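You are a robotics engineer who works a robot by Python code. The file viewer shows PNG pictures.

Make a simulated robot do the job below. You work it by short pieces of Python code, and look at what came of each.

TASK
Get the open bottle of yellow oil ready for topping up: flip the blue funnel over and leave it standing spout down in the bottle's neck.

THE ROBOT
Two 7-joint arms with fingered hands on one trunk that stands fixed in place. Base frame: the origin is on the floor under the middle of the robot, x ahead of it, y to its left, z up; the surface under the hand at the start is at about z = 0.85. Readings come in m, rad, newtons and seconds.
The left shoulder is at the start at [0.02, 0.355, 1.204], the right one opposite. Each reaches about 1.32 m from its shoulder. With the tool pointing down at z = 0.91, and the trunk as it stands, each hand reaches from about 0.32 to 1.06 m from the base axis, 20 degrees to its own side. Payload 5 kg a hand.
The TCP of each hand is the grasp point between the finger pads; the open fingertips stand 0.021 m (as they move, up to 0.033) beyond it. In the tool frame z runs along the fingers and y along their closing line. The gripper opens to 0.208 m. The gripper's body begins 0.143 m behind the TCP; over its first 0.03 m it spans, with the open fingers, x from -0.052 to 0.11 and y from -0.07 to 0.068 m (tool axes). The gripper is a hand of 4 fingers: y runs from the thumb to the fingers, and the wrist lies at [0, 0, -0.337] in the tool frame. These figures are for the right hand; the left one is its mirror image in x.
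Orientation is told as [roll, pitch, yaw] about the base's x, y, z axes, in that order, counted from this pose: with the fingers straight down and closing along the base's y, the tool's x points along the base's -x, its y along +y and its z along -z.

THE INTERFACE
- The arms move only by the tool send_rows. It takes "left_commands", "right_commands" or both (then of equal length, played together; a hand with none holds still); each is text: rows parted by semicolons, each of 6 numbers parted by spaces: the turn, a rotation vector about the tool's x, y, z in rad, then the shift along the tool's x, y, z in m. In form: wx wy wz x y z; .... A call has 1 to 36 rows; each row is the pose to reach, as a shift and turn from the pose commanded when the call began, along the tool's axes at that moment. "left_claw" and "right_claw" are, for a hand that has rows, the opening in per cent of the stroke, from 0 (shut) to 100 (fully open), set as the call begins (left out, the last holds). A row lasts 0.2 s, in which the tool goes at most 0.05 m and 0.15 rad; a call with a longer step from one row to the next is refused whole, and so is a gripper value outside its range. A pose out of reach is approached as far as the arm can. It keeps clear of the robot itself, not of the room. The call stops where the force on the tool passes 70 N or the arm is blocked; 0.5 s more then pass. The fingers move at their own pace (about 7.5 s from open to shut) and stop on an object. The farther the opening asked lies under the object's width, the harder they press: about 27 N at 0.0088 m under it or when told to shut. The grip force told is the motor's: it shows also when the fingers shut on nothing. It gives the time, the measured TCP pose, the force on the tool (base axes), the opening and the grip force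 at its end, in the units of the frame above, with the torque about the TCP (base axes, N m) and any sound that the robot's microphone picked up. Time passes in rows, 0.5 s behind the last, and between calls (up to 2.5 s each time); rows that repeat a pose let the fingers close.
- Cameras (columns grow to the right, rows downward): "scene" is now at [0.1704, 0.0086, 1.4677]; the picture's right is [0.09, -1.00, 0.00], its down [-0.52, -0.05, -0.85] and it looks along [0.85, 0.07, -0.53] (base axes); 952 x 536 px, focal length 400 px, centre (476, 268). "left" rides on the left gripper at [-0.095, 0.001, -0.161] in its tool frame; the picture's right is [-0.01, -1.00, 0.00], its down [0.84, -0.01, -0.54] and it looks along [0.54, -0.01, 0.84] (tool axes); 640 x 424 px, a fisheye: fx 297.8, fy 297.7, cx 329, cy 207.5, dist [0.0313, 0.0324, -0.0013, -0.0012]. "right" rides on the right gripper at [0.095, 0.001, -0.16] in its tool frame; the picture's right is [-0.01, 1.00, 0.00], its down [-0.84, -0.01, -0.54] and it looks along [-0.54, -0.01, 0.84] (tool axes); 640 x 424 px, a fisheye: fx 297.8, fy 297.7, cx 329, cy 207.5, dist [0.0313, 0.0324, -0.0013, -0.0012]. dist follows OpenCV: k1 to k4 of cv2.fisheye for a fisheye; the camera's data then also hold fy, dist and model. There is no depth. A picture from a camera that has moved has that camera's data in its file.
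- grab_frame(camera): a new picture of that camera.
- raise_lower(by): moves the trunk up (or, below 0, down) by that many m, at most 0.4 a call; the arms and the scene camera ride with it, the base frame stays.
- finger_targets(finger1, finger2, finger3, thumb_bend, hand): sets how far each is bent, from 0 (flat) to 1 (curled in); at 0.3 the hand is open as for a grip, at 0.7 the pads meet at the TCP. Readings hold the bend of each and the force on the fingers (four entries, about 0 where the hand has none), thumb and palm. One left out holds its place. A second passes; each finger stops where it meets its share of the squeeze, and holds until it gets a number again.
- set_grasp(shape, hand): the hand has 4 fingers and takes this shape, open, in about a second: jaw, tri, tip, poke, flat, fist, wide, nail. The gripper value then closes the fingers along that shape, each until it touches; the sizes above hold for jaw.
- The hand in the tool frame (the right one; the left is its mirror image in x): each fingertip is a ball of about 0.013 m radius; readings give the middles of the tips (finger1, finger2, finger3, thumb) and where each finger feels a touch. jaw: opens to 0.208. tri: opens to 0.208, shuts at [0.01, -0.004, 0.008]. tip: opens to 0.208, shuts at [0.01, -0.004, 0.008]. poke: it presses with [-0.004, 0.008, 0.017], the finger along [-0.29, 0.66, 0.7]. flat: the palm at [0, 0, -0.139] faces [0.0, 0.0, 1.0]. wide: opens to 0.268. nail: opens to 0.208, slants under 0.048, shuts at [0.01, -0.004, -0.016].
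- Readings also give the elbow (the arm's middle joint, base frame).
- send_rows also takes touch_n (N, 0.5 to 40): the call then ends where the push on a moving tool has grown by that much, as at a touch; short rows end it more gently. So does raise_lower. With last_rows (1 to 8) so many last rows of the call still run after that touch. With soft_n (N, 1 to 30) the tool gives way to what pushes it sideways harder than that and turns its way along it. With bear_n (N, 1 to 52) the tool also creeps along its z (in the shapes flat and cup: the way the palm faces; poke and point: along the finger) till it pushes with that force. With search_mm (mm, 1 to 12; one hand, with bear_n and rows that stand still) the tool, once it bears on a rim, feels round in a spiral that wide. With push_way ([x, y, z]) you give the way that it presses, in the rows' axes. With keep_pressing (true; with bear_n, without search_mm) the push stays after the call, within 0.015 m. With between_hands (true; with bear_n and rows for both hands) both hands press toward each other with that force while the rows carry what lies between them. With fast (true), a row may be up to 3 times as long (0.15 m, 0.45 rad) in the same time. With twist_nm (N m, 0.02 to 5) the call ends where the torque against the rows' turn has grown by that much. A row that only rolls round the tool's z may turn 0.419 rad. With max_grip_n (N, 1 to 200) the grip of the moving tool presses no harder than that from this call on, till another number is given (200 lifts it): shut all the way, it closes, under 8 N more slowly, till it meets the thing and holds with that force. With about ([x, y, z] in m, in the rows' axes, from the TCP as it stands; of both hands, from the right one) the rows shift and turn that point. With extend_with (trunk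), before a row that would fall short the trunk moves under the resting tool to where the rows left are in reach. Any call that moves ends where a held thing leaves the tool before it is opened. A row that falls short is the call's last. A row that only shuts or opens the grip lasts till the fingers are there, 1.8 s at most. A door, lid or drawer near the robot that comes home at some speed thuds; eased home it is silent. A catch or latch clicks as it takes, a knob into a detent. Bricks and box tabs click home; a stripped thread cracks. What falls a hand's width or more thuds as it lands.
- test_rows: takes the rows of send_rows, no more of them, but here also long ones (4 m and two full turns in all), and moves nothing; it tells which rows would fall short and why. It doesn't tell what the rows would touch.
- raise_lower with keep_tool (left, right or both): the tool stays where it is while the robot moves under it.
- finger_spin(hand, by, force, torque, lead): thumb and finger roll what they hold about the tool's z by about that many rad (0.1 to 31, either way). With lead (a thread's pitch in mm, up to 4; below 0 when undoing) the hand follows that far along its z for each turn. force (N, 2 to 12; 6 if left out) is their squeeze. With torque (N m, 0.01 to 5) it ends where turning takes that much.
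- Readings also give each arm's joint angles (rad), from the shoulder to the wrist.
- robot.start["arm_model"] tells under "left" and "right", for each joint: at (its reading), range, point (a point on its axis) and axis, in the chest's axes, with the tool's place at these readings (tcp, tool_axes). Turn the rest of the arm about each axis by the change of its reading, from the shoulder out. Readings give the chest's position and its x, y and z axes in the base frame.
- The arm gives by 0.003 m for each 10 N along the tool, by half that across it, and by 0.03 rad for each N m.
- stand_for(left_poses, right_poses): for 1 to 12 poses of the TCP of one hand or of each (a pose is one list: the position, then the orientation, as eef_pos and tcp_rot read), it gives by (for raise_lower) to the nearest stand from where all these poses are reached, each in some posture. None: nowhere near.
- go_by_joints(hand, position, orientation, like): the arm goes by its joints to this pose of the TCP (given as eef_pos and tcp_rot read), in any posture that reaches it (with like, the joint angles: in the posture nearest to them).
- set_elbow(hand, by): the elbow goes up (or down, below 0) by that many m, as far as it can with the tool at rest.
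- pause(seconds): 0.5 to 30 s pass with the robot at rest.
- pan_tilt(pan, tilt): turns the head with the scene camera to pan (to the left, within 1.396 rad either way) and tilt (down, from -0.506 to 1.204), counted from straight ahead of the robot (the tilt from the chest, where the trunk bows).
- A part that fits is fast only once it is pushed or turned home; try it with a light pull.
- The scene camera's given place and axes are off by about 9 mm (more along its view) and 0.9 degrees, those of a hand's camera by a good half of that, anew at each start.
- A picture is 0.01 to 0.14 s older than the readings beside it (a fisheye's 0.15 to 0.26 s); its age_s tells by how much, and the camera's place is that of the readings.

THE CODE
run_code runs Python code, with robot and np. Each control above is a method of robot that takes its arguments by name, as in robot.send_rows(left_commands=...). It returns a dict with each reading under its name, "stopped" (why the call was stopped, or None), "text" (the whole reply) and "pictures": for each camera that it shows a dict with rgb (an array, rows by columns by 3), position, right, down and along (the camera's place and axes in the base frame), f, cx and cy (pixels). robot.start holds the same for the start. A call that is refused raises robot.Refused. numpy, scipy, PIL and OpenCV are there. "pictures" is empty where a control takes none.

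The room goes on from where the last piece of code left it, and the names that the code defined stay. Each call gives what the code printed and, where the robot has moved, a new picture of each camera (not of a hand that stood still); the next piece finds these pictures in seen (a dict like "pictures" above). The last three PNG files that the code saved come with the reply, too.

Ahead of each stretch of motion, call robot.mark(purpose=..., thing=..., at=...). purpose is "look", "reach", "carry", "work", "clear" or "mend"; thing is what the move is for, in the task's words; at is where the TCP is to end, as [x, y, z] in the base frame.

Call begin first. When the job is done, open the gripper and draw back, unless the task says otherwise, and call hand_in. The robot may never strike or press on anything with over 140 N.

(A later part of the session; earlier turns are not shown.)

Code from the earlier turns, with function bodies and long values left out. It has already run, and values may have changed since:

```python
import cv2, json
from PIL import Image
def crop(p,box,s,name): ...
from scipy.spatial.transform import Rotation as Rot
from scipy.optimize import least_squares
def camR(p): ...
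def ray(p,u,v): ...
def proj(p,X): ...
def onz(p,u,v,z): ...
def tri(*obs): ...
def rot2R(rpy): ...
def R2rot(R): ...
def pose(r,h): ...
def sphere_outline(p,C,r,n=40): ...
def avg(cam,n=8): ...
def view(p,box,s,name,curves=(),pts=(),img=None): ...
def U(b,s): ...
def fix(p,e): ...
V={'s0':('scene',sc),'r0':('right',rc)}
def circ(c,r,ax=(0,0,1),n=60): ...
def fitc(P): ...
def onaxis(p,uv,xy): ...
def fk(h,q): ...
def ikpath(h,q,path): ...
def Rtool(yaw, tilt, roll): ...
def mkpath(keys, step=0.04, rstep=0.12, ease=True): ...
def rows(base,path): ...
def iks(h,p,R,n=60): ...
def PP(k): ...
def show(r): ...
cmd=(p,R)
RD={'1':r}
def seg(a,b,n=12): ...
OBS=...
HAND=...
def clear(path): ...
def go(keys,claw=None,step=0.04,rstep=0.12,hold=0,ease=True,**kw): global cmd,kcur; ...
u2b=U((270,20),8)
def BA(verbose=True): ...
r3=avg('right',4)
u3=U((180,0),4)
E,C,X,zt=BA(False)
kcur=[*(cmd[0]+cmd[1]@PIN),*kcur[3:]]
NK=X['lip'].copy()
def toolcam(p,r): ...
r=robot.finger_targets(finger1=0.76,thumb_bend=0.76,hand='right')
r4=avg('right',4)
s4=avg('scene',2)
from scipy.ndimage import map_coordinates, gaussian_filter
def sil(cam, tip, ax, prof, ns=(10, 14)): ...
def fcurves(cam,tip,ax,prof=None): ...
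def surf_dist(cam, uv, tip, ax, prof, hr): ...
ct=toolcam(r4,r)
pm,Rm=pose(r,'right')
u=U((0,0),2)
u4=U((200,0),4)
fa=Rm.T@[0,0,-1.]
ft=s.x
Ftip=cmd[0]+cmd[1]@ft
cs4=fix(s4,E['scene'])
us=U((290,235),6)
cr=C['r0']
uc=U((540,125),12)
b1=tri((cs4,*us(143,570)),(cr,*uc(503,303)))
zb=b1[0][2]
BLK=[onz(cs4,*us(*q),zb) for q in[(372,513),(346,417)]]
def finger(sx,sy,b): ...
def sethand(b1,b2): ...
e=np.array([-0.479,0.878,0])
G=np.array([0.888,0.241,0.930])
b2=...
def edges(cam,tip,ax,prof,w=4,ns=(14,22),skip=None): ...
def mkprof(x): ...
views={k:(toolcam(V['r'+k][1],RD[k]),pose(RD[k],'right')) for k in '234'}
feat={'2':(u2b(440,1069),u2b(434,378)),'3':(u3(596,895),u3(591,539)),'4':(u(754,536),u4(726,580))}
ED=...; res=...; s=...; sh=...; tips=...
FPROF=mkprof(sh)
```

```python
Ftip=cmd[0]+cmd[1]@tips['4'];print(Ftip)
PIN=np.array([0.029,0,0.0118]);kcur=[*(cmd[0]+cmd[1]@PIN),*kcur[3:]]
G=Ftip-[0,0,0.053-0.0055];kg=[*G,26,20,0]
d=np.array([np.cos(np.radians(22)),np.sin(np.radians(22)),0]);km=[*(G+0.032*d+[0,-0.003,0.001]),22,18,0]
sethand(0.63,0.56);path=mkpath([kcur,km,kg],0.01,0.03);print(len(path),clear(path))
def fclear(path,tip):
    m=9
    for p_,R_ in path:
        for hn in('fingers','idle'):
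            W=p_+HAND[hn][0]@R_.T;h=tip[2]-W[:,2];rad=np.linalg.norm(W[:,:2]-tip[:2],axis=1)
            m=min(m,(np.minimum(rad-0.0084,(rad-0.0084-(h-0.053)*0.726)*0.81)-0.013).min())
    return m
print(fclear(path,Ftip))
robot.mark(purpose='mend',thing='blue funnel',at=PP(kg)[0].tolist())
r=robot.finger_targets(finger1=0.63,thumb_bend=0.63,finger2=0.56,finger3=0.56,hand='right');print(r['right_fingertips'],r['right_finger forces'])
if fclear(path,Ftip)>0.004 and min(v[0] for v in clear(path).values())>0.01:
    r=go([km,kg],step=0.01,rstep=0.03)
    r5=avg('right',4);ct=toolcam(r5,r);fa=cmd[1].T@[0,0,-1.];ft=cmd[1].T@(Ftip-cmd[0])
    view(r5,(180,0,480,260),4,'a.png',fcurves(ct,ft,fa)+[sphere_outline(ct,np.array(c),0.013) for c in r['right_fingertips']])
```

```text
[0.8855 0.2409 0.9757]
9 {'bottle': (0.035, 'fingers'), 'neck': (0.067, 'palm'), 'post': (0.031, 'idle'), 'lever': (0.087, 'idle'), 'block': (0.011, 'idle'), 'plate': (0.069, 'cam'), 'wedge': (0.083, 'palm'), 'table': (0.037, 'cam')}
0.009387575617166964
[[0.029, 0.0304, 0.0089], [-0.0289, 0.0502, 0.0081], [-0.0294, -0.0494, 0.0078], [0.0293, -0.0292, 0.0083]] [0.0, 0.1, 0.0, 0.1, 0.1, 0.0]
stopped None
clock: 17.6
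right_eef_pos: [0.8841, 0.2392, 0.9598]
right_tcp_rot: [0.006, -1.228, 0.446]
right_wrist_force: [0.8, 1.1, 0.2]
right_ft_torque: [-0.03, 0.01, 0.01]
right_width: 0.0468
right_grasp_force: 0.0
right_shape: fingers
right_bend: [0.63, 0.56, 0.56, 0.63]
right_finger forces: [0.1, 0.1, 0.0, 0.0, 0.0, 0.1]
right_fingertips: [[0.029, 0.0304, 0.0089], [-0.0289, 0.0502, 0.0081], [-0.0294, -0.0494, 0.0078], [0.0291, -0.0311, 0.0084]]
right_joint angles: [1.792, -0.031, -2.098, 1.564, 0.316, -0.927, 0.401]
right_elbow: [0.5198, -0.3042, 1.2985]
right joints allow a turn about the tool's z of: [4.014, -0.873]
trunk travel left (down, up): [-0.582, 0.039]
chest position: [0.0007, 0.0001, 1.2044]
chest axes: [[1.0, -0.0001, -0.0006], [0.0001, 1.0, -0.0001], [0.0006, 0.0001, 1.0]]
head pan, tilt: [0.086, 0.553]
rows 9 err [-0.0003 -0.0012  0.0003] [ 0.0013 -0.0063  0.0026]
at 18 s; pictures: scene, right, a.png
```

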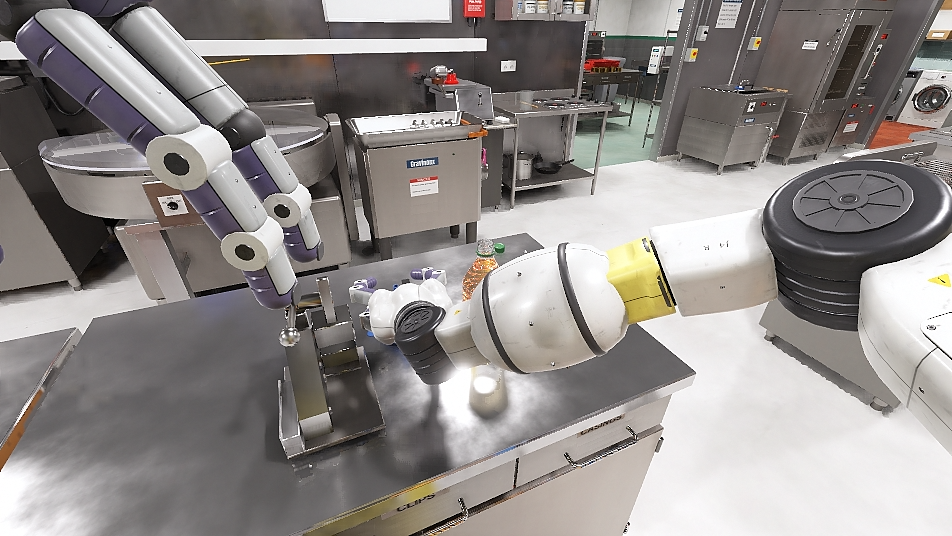

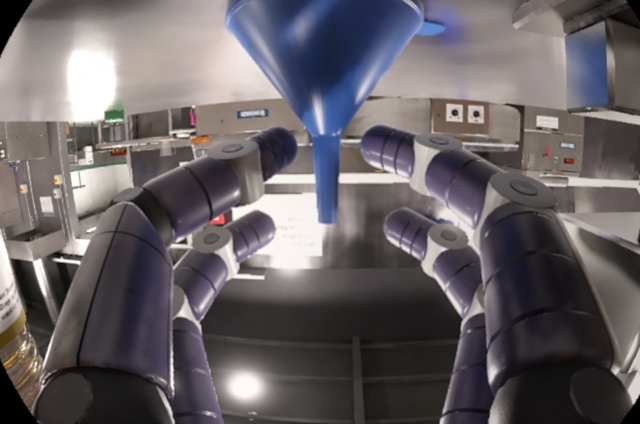

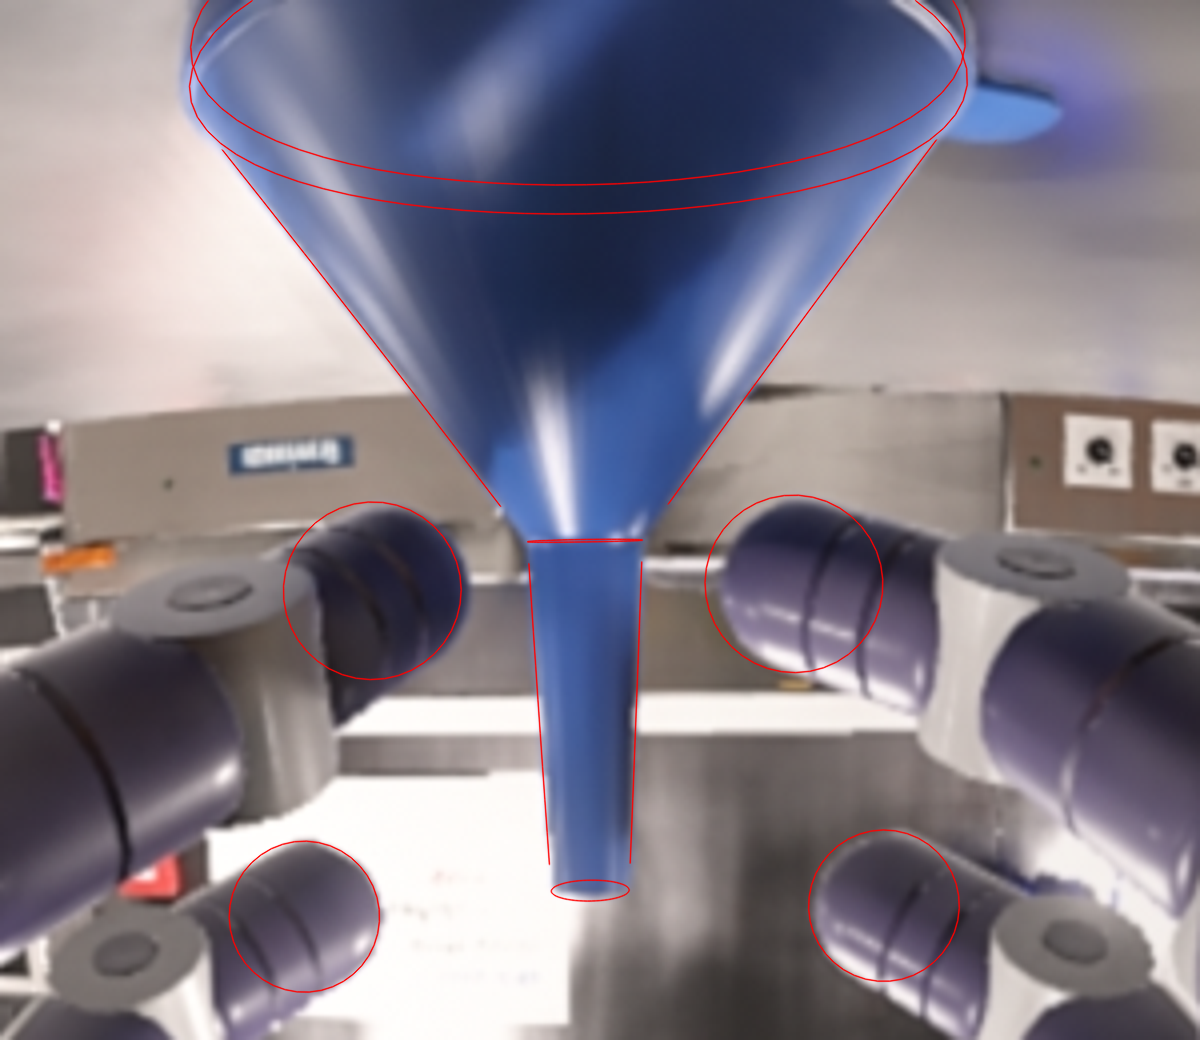

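```python
def fitf(c,t0,a0,tipuv=None,junuv=None,free=False,rim=()):
    t=np.array(t0,float);a=np.array(a0,float)
    for it in range(3):
        ed=edges(c,t,a,FPROF,w=4 if it else 6)
        def res(x):
            tt=x[:3];aa=Rot.from_rotvec(x[3:]).apply(a0);L=np.linalg.norm(tt-c['position'])
            o=[[surf_dist(c,q,tt,aa,FPROF,j)*298/L/0.5 for q,j in ed],x[3:]/(0.2 if free else 0.003)]
            if tipuv is not None:o.append((proj(c,tt)[0]-tipuv)/0.3)
            if junuv is not None:o.append((proj(c,tt+aa*0.053)[0]-junuv)/1.0)
            return np.concatenate(o)
        s=least_squares(res,np.r_[t,0,0,0],loss='soft_l1',x_scale=[.001]*3+[.01]*3);t=s.x[:3];a=Rot.from_rotvec(s.x[3:]).apply(a0)
    print('tip',t,'axis',a,'sd',np.sqrt(np.diag(np.linalg.inv(s.jac.T@s.jac))),'n',len(ed),'at x=.029',t+a*(0.029-t[0])/a[0])
    return t,a,ed
ft,fa5,ed=fitf(ct,ft,fa,u3(592,885),u3(586,540))
view(r5,(180,0,480,260),4,'a.png',fcurves(ct,ft,fa5),[q for q,_ in ed])
view(r5,(210,0,450,50),6,'b.png');view(r3,(210,0,450,50),6,'c.png')
```

```text
tip [-0.0167 -0.     -0.0017] axis [ 0.9399 -0.0006  0.3415] sd [0.0004 0.0001 0.0008 0.0029 0.0031 0.0015] n 55 at x=.029 [ 0.029  -0.      0.0149]
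at 18 s; pictures: a.png, b.png, c.png
```

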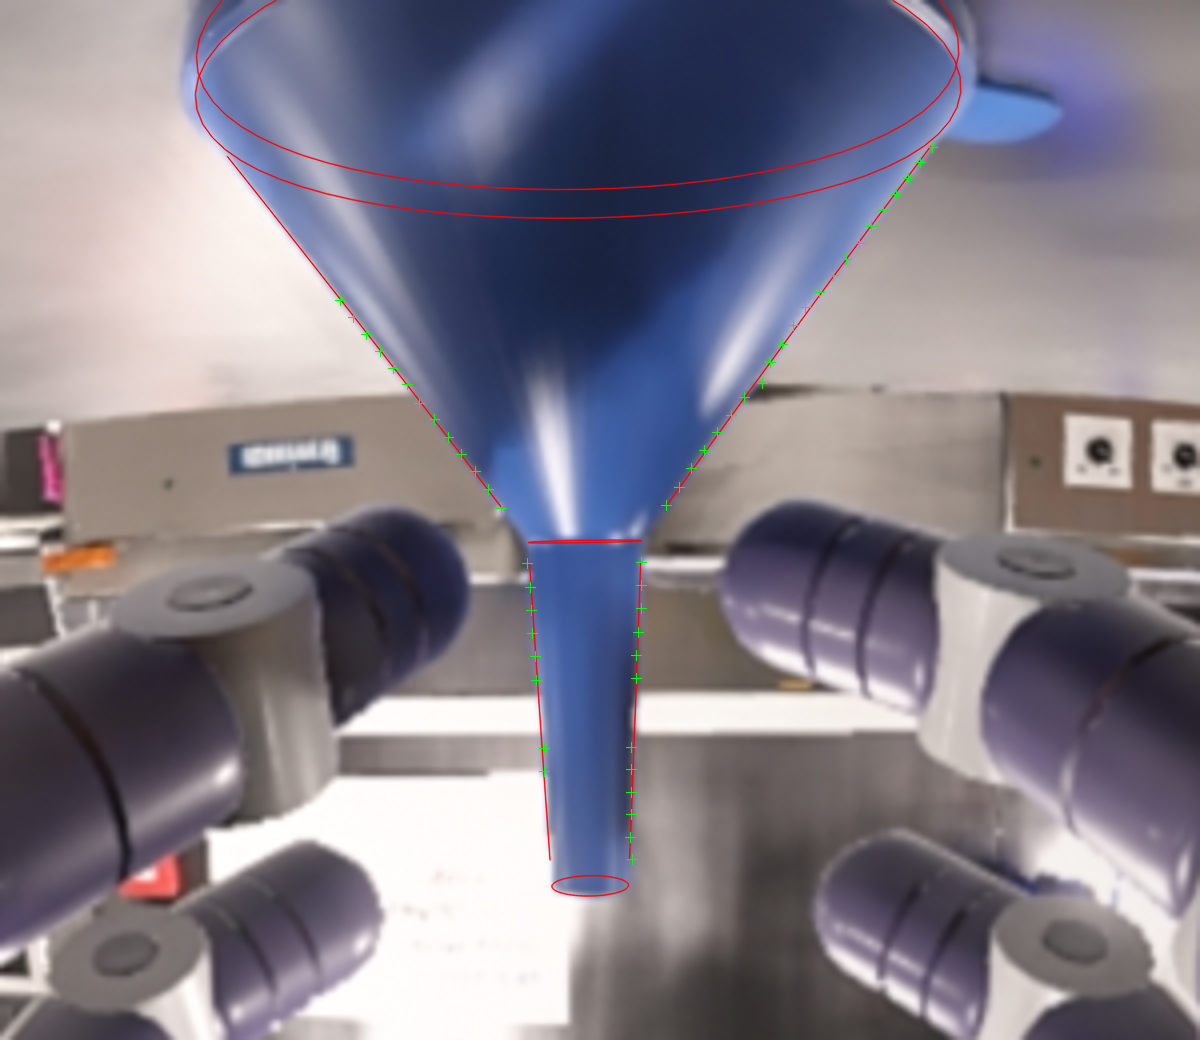

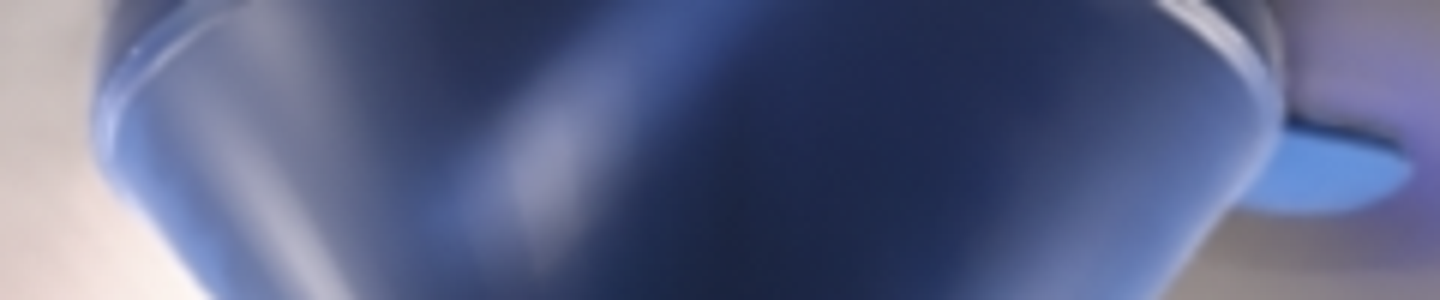

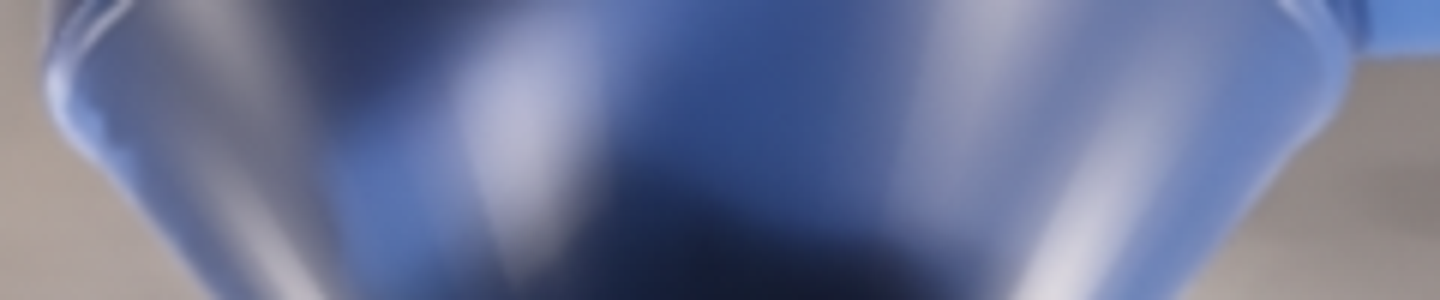

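```python
r=robot.finger_targets(finger1=0.7,thumb_bend=0.7,hand='right');show(r)
r6=avg('right',4);ct=toolcam(r6,r)
view(r6,(180,0,480,260),4,'a.png',fcurves(ct,ft,fa5)+[sphere_outline(ct,np.array(c),0.013) for c in r['right_fingertips']])
```

```text
stopped None
clock: 18.8
right_eef_pos: [0.884, 0.2393, 0.9602]
right_tcp_rot: [0.009, -1.227, 0.444]
right_wrist_force: [0.8, -0.2, 1.1]
right_mean force: [0.1, 0.07, 0.17]
right_ft_torque: [0.09, 0.01, -0.01]
right_width: 0.0232
right_grasp_force: 9.8
right_shape: fingers
right_bend: [0.64, 0.56, 0.56, 0.7]
right_finger forces: [10.1, 0.0, 0.0, 0.0, 9.9, 0.1]
right_fingertips: [[0.029, 0.026, 0.0133], [-0.0289, 0.0502, 0.0081], [-0.0294, -0.0494, 0.0078], [0.0302, -0.0117, 0.0081]]
right_touch: [[0.0294, 0.0161, 0.0106], -, -, [0.0299, -0.0021, 0.0089]]
right_joint angles: [1.792, -0.031, -2.096, 1.564, 0.318, -0.927, 0.401]
right_elbow: [0.5198, -0.3042, 1.2985]
trunk travel left (down, up): [-0.582, 0.039]
chest position: [0.0006, 0.0, 1.2044]
chest axes: [[1.0, 0.0, -0.0006], [0.0, 1.0, 0.0], [0.0006, 0.0, 1.0]]
head pan, tilt: [0.086, 0.553]
at 19 s; pictures: scene, right, a.png
```

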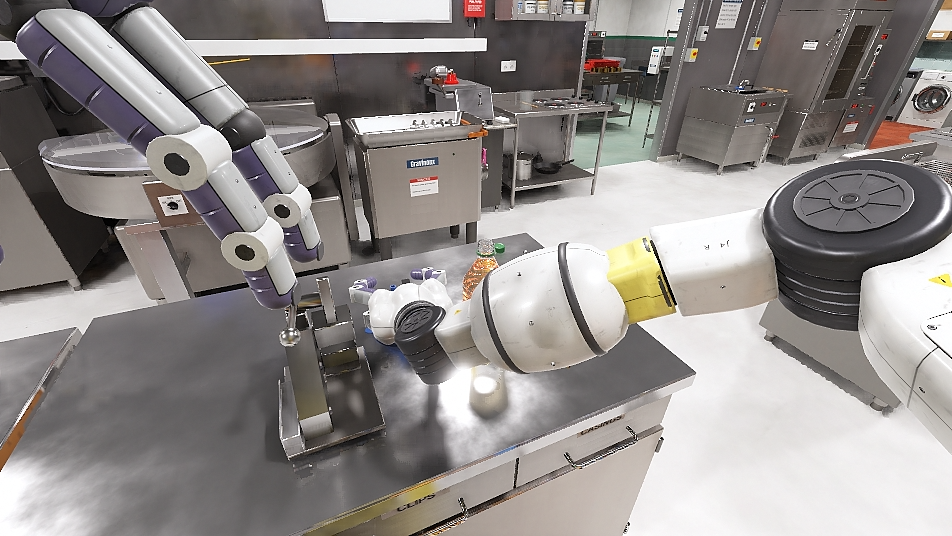

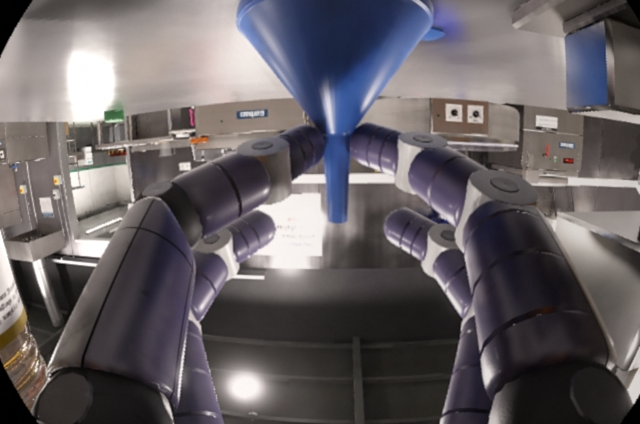

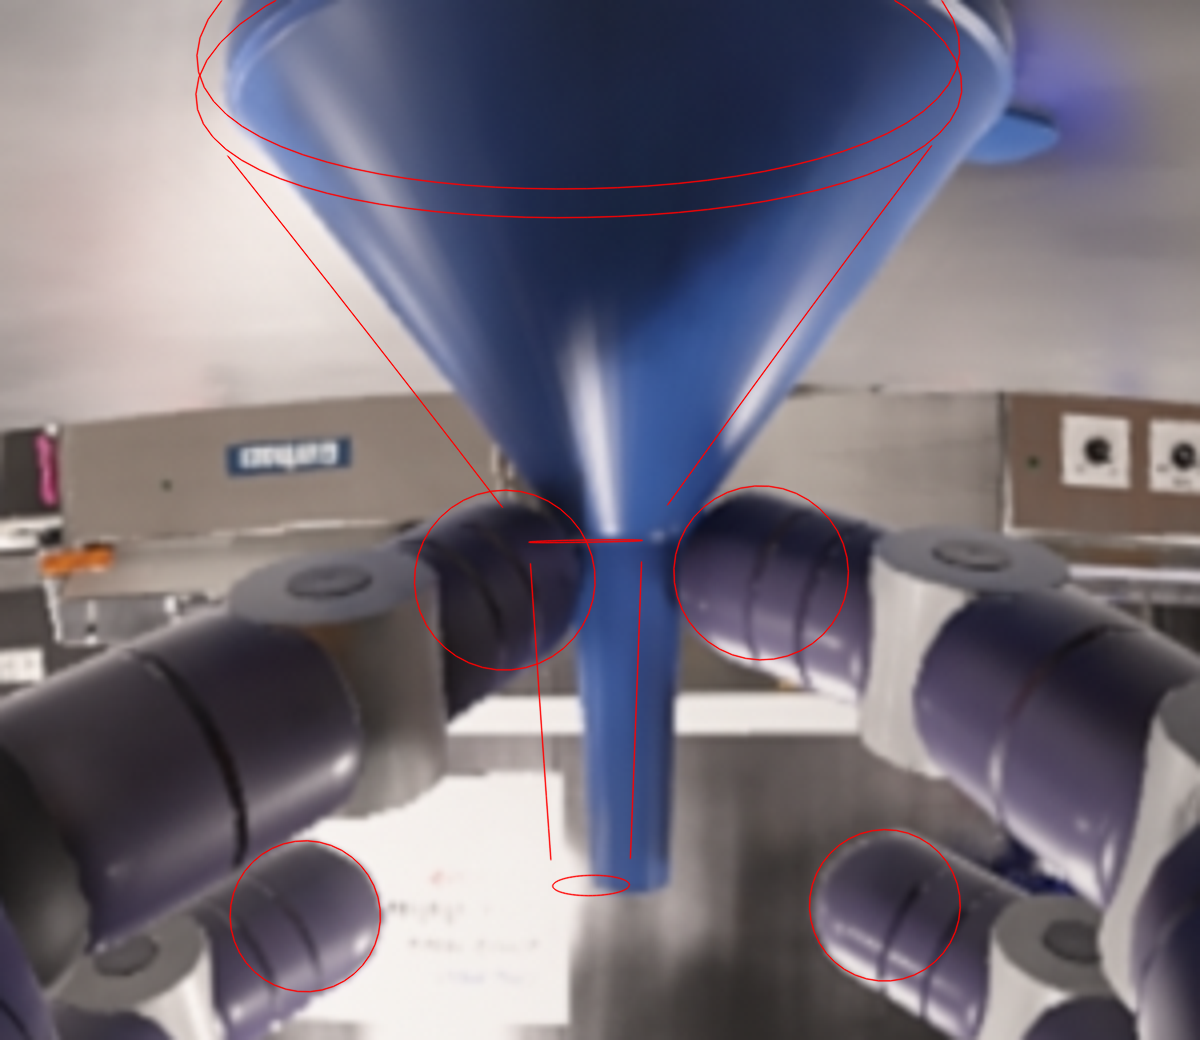

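```python
t6,a6,_=fitf(ct,ft+[0,0.0065,0.001],fa5,u3(630,884),u3(628,538),free=True)
robot.mark(purpose='carry',thing='blue funnel',at=PP([*NK[:2],1.138,55,-20,-180])[0].tolist())
k=[*(G+[0.006,0.001,0.025]),26,20,0]
r=go([k],step=0.005)
r7=avg('right',4);ct=toolcam(r7,r)
view(r7,(180,0,480,260),4,'a.png',fcurves(ct,t6,a6))
```

```text
tip [-0.0151  0.0061 -0.0036] axis [0.8784 0.0017 0.4779] sd [0.0008 0.0001 0.0013 0.1823 0.0247 0.0822] n 67 at x=.029 [0.029  0.0061 0.0204]
stopped None
clock: 20.7
right_eef_pos: [0.8895, 0.2421, 0.9842]
right_tcp_rot: [0.006, -1.228, 0.446]
right_wrist_force: [0.5, -0.6, -0.6]
right_ft_torque: [0.02, 0.02, 0.04]
right_width: 0.0232
right_grasp_force: 10.3
right_shape: fingers
right_bend: [0.63, 0.56, 0.56, 0.71]
right_finger forces: [10.5, 0.1, 0.0, 0.0, 10.1, 0.0]
right_fingertips: [[0.0288, 0.028, 0.013], [-0.0289, 0.0502, 0.0081], [-0.0294, -0.0494, 0.0078], [0.0294, -0.0086, 0.0071]]
right_touch: [[0.0297, 0.0184, 0.012], -, -, [0.0306, -0.001, 0.0102]]
right_joint angles: [1.833, -0.033, -2.093, 1.559, 0.363, -0.908, 0.387]
right_elbow: [0.5151, -0.3059, 1.3178]
right joints allow a turn about the tool's z of: [4.014, -0.873]
trunk travel left (down, up): [-0.582, 0.039]
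chest position: [0.0008, 0.0, 1.2046]
chest axes: [[1.0, 0.0, -0.0007], [0.0, 1.0, 0.0], [0.0007, 0.0, 1.0]]
head pan, tilt: [0.086, 0.553]
rows 8 err [-0.0009  0.0007 -0.0003] [ 0.0013 -0.0063  0.0026]
at 21 s; pictures: scene, right, a.png
```

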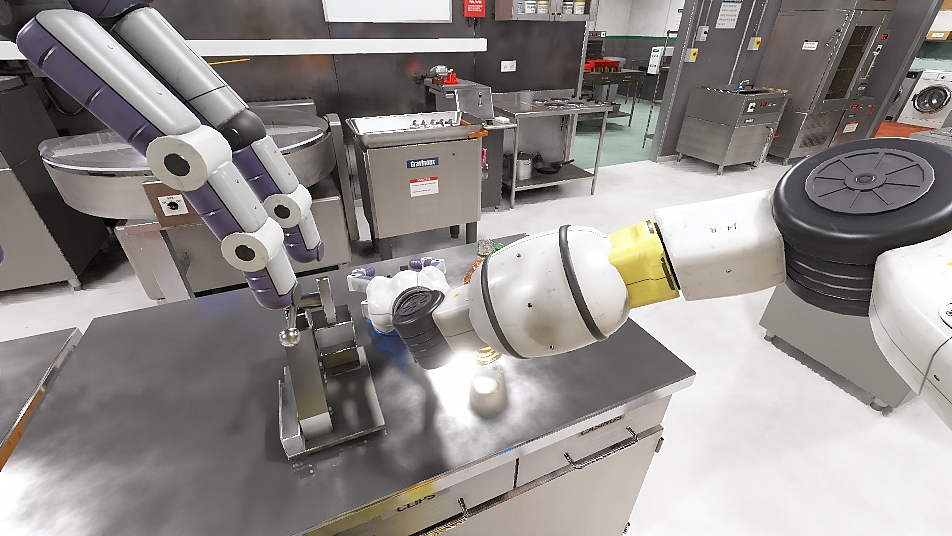

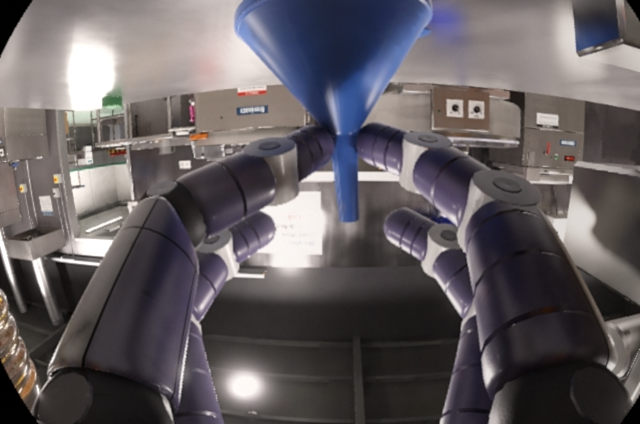

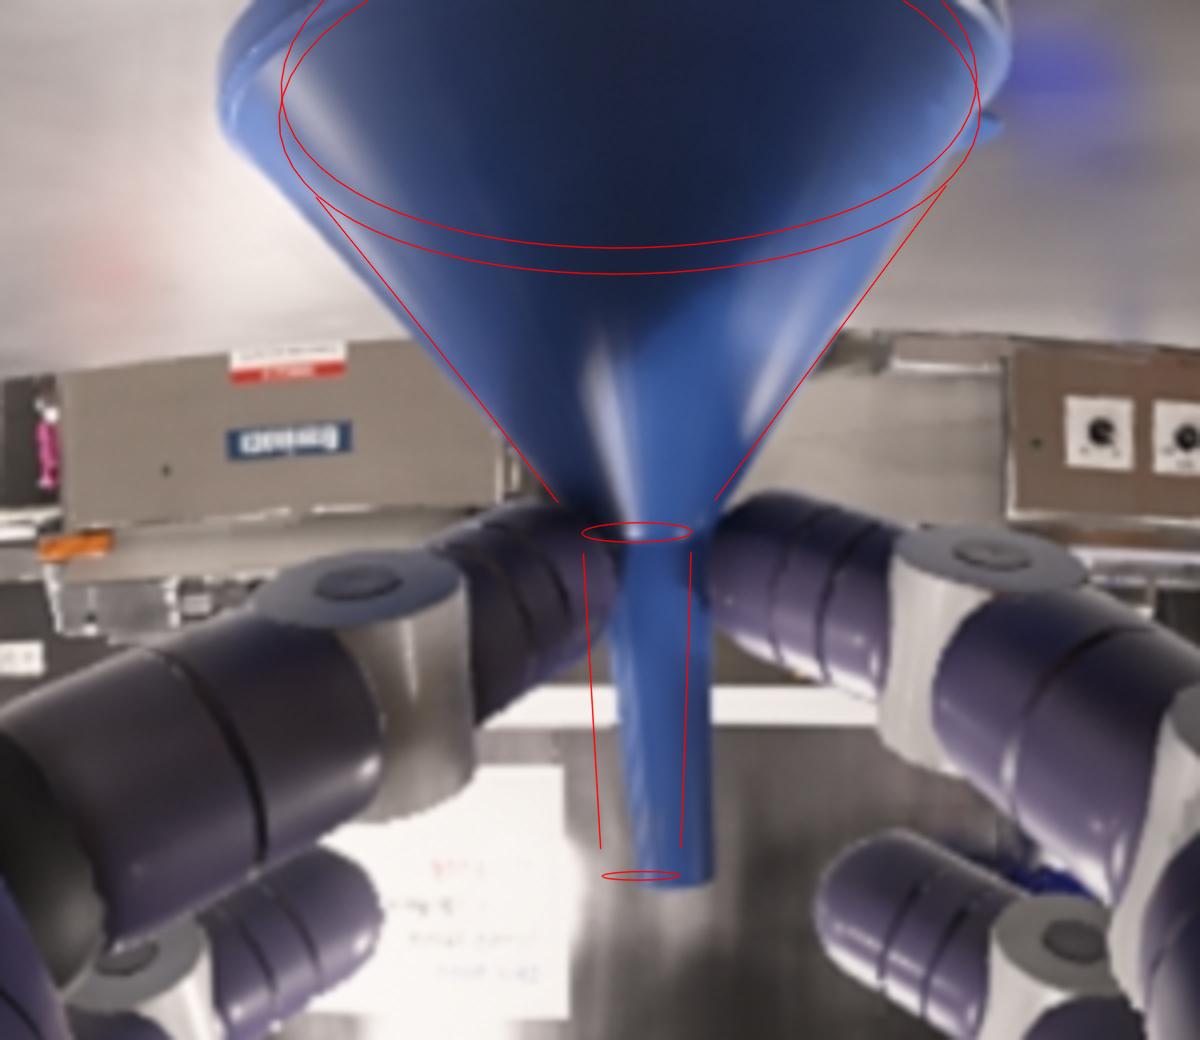

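```python
def brief(r):
    for k in('clock','right_bend','right_finger forces','right_fingertips','right_touch','right_mean force'):print(k,r.get(k))
r=robot.pause(seconds=1.5);brief(r)
r8=avg('right',4)
Image.fromarray(np.hstack([cv2.resize(q['rgb'][0:240,225:445],None,fx=3,fy=3,interpolation=cv2.INTER_CUBIC) for q in(r7,r8)])).save('a.png')
view(r8,(180,0,480,260),4,'b.png',img=np.clip(128+3*(r8['rgb'].astype(int)-r7['rgb']),0,255).astype(np.uint8))
```

```text
clock 22.2
right_bend [0.63, 0.56, 0.56, 0.71]
right_finger forces [10.3, 0.0, 0.0, 0.0, 10.2, 0.0]
right_fingertips [[0.0288, 0.028, 0.013], [-0.0289, 0.0502, 0.0081], [-0.0294, -0.0494, 0.0078], [0.0294, -0.0086, 0.0071]]
right_touch [[0.0303, 0.018, 0.0122], None, None, [0.0293, 0.0004, 0.0102]]
right_mean force [-0.03, -0.23, -0.21]
at 22 s; pictures: scene, a.png, b.png
```

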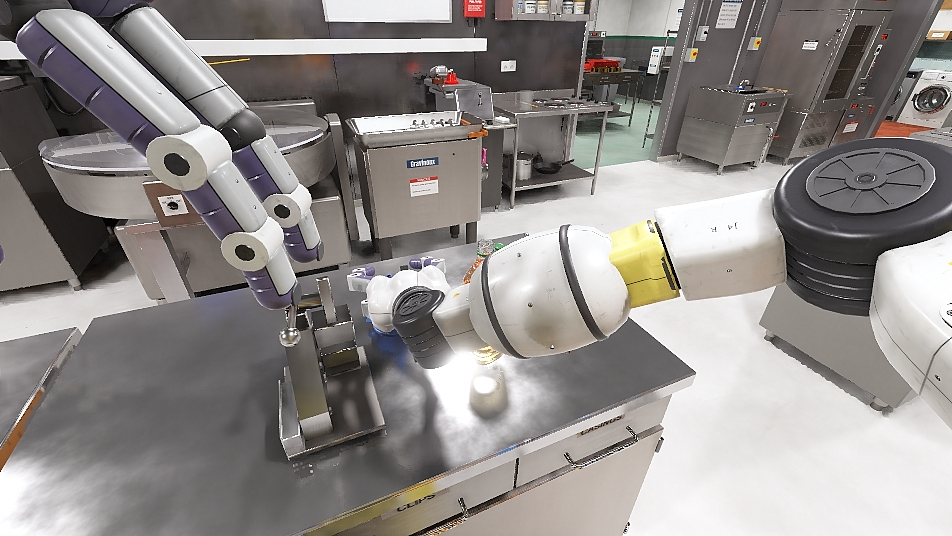

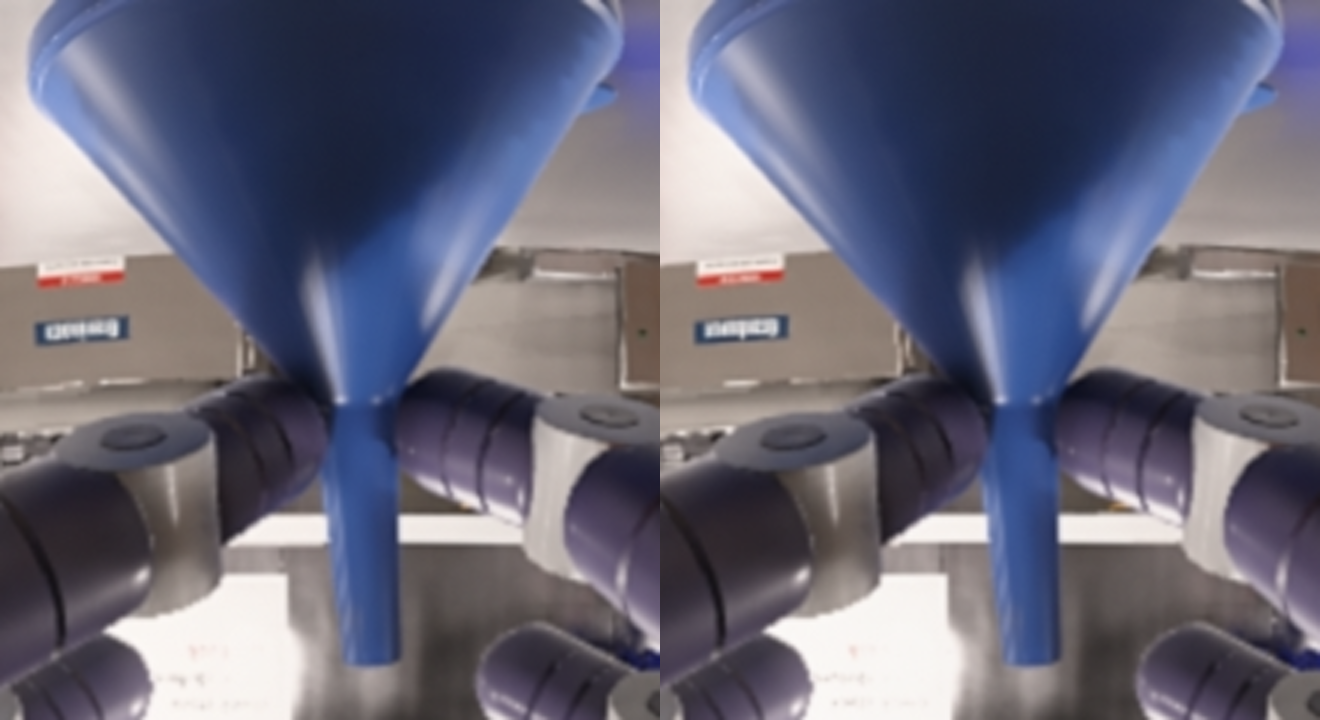

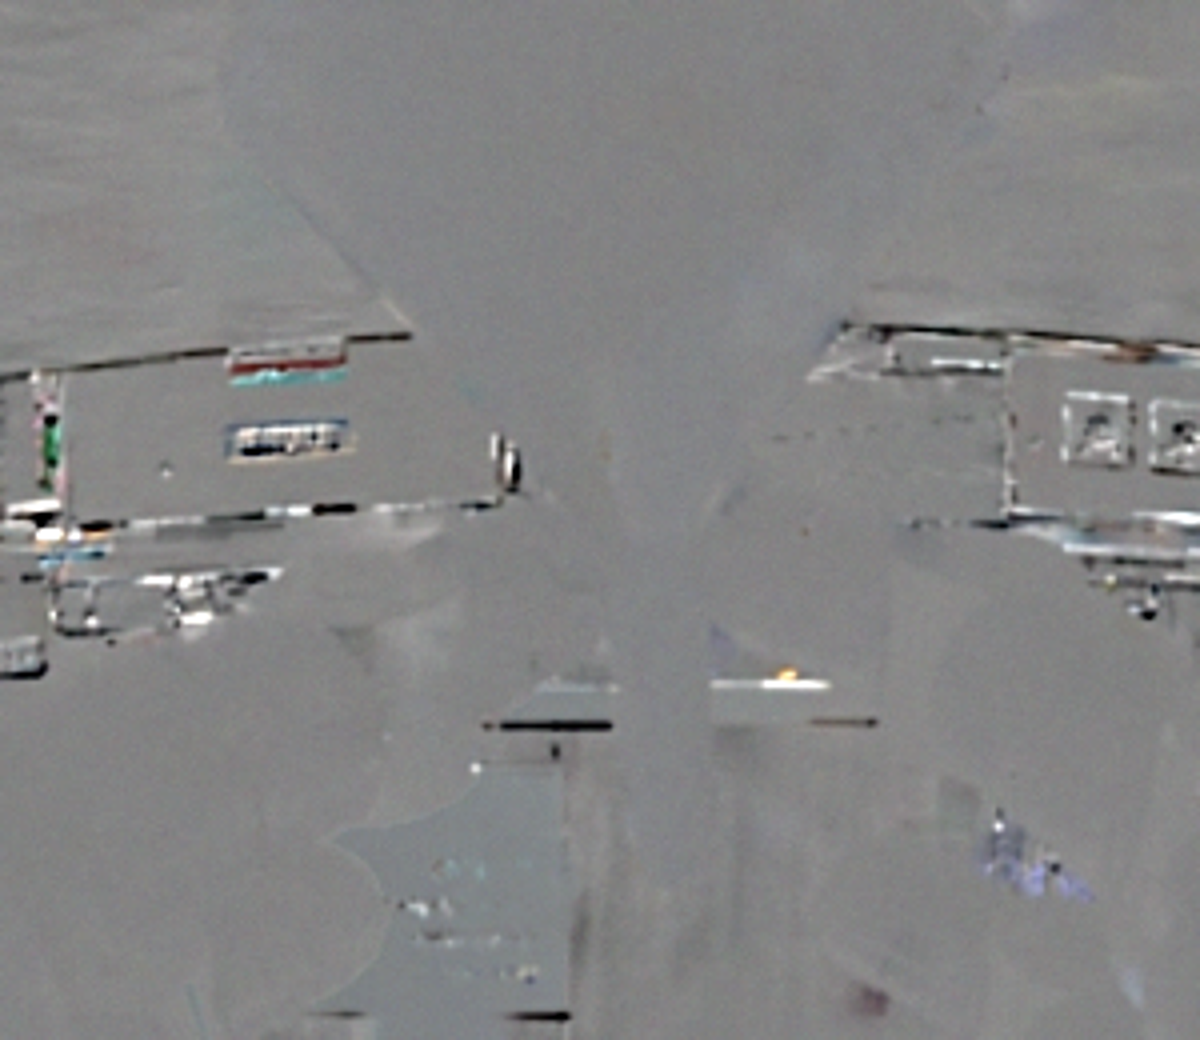

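```python
ct=toolcam(r8,r)
a0=Rot.from_rotvec(np.radians(-4.5)*np.array([-0.342,0,0.94])).apply(fa)
t8,a8,ed=fitf(ct,[-0.016,0.013,-0.002],a0,u3(675,880),u3(657,533))
view(r8,(180,0,480,260),4,'a.png',fcurves(ct,t8,a8),[q for q,_ in ed])
PIN=np.array([0.029,0.0095,0.012]);kcur=[*(cmd[0]+cmd[1]@PIN),*kcur[3:]];print(kcur)
sethand(0.66,0.56)
HAND['funnel']=(np.vstack([circ(t8+a8*0.122,0.058,a8,16),seg(t8,t8+a8*0.1)]),0.007)
def flipkeys(sg):
    rf_=sg*180+4.5
    return [[0.905,0.238,1.06,26,20,0],[0.905,0.228,1.18,27,18,sg*5],[0.885,0.17,1.275,31,2,sg*80],[0.842,0.065,1.26,38,-17,rf_-sg*15],[*NK[:2],NK[2]+0.08,40,-20,rf_]]
for sg in(-1,1):
    ks=flipkeys(sg);path=mkpath([kcur]+ks,0.035,0.125);print(sg,len(path),clear(path),'axis',path[-1][1]@a8)
    print(robot.test_rows(right_commands=rows(cmd,path[:36]))['text'])
    print(robot.test_rows(right_commands=rows(cmd,path[1:36]+[PP([*NK[:2],NK[2]+0.015,*ks[-1][3:]])]))['text'])
    Q=ikpath('right',r['right_joint angles'],path);print(Q[::4],Q[-1])
```

```text
tip [-0.0176  0.0117 -0.0013] axis [ 0.9379 -0.0665  0.3406] sd [0.0004 0.0001 0.0008 0.0033 0.0031 0.0016] n 60 at x=.029 [0.029  0.0084 0.0156]
[np.float64(0.8874893104014558), np.float64(0.2505334741034861), np.float64(0.9531005910407446), 26, 20, 0]
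-1 34 {'bottle': (0.028, 'palm'), 'neck': (0.012, 'idle'), 'post': (0.038, 'idle'), 'lever': (0.091, 'idle'), 'block': (0.025, 'fingers'), 'plate': (0.043, 'funnel'), 'wedge': (0.096, 'palm'), 'table': (0.029, 'funnel')} axis [ 0.0035 -0.0065  1.    ]
every row is in reach
right fingertips at the last pose, as now bent (base frame): [[0.842, 0.026, 1.2], [0.865, 0.023, 1.142], [0.799, 0.097, 1.149], [0.813, 0.05, 1.201]]
every row is in reach
right fingertips at the last pose, as now bent (base frame): [[0.842, 0.026, 1.135], [0.866, 0.023, 1.077], [0.799, 0.097, 1.084], [0.813, 0.05, 1.136]]
[[ 1.8507 -0.0277 -2.0893  1.5608  0.3866 -0.8941  0.3714]
 [ 2.0164  0.0158 -2.0479  1.566   0.5855 -0.8137  0.2501]
 [ 2.2023  0.0473 -2.0722  1.5912  0.6667 -0.7218  0.0446]
 [ 2.3266  0.0303 -2.1832  1.6661  0.4975 -0.6979 -0.151 ]
 [ 2.4139 -0.0082 -2.3012  1.7501  0.2795 -0.7502 -0.3136]
 [ 2.4695 -0.0704 -2.4444  1.8415  0.0537 -0.8921 -0.473 ]
 [ 2.5001 -0.1742 -2.6217  1.9184 -0.111  -1.1129 -0.6633]
 [ 2.4834 -0.3086 -2.8207  1.9643 -0.1895 -1.3764 -0.9037]
 [ 2.3349 -0.4349 -3.0293  1.9622 -0.1994 -1.6672 -1.1734]] [ 2.3094 -0.4447 -3.05    1.9573 -0.198  -1.6963 -1.2001]
1 35 {'bottle': (0.028, 'palm'), 'neck': (0.012, 'idle'), 'post': (0.038, 'idle'), 'lever': (0.091, 'idle'), 'block': (0.025, 'fingers'), 'plate': (0.043, 'funnel'), 'wedge': (0.097, 'palm'), 'table': (0.029, 'funnel')} axis [ 0.0035 -0.0065  1.    ]
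every row is in reach
right fingertips at the last pose, as now bent (base frame): [[0.842, 0.026, 1.2], [0.865, 0.023, 1.142], [0.799, 0.097, 1.149], [0.813, 0.05, 1.201]]
every row is in reach
right fingertips at the last pose, as now bent (base frame): [[0.842, 0.026, 1.135], [0.866, 0.023, 1.077], [0.799, 0.097, 1.084], [0.813, 0.05, 1.136]]
[[ 1.8508 -0.0277 -2.0893  1.5608  0.3868 -0.894   0.3714]
 [ 2.015   0.0183 -2.0439  1.5664  0.5866 -0.8149  0.2558]
 [ 2.0735  0.1278 -1.9238  1.6057  0.6343 -0.8027  0.3513]
 [ 1.9206  0.2512 -1.7371  1.6949  0.4578 -0.8811  0.7336]
 [ 1.7171  0.3314 -1.5498  1.7745  0.271  -0.9231  1.1076]
 [ 1.4726  0.379  -1.3596  1.8437  0.0765 -0.8991  1.4686]
 [ 1.216   0.3859 -1.1585  1.8941 -0.0808 -0.8076  1.8053]
 [ 0.9657  0.3535 -0.9512  1.9327 -0.1639 -0.6585  2.1044]
 [ 0.7112  0.306  -0.7601  1.962  -0.1496 -0.4417  2.3518]] [ 0.6196  0.2977 -0.7162  1.9569 -0.144  -0.3456  2.404 ]
at 22 s; pictures: scene, a.png
```

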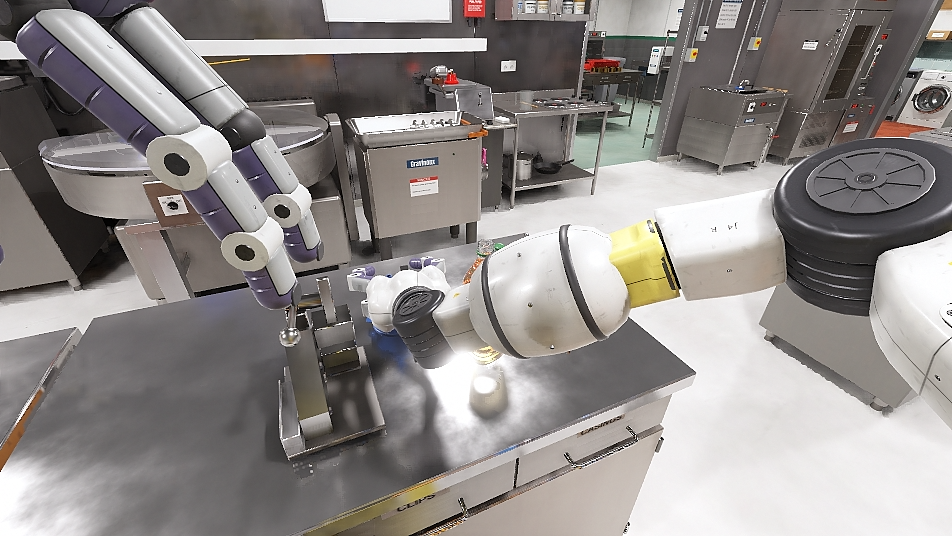

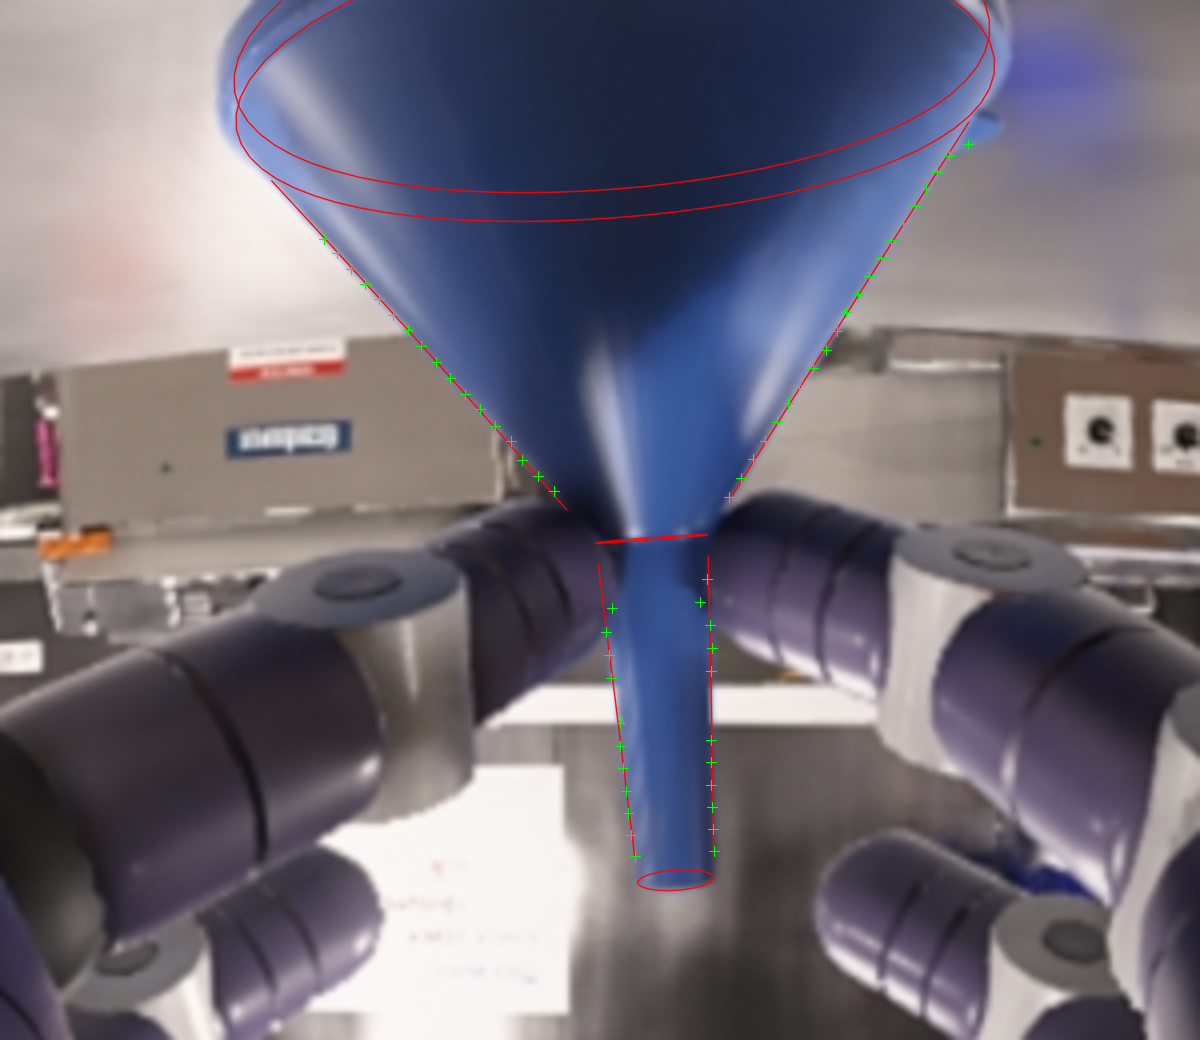

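```python
sethand(0.66,0.48);print(clear([cmd]),clear(mkpath([kcur]+flipkeys(1),0.035,0.125)))
r=robot.finger_targets(finger2=0.48,hand='right');brief(r)
```

```text
{'bottle': (0.033, 'idle'), 'neck': (0.063, 'idle'), 'post': (0.023, 'idle'), 'lever': (0.076, 'idle'), 'block': (0.021, 'fingers'), 'plate': (0.035, 'funnel'), 'wedge': (0.093, 'palm'), 'table': (0.019, 'funnel')} {'bottle': (0.028, 'palm'), 'neck': (0.016, 'funnel'), 'post': (0.026, 'idle'), 'lever': (0.079, 'idle'), 'block': (0.025, 'fingers'), 'plate': (0.043, 'funnel'), 'wedge': (0.097, 'palm'), 'table': (0.029, 'funnel')}
clock 23.5
right_bend [0.64, 0.48, 0.56, 0.69]
right_finger forces [10.2, 0.0, 0.0, 0.0, 10.2, 0.0]
right_fingertips [[0.0297, 0.0239, 0.0124], [-0.0296, 0.0698, 0.0072], [-0.0294, -0.0494, 0.0078], [0.0306, -0.0125, 0.0083]]
right_touch [[0.0295, 0.0142, 0.011], None, None, [0.03, -0.0028, 0.0093]]
right_mean force [-0.16, -0.15, -0.28]
at 23 s; pictures: scene
```

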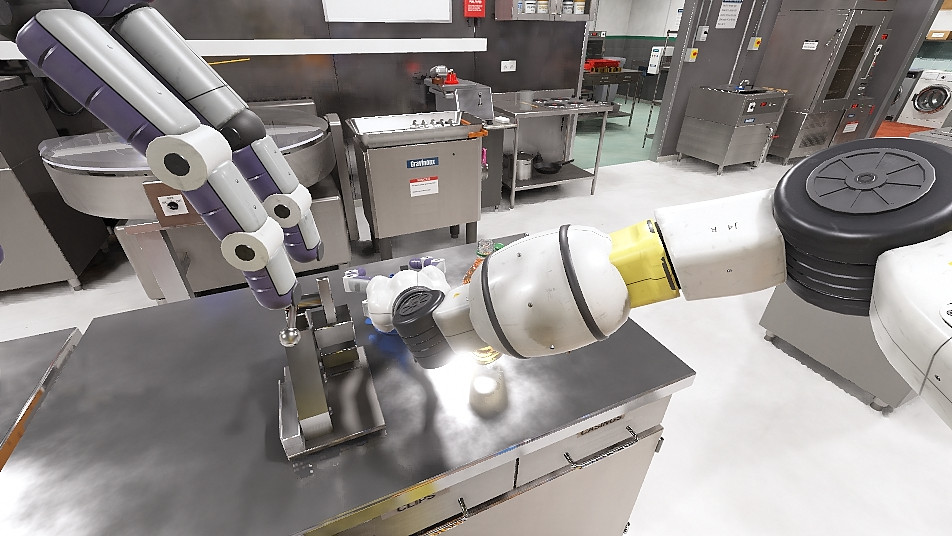

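```python
r9=avg('right',4);ct=toolcam(r9,r)
view(r9,(180,0,480,260),4,'a.png',fcurves(ct,t8,a8))
```

```text
at 23 s; pictures: a.png
```

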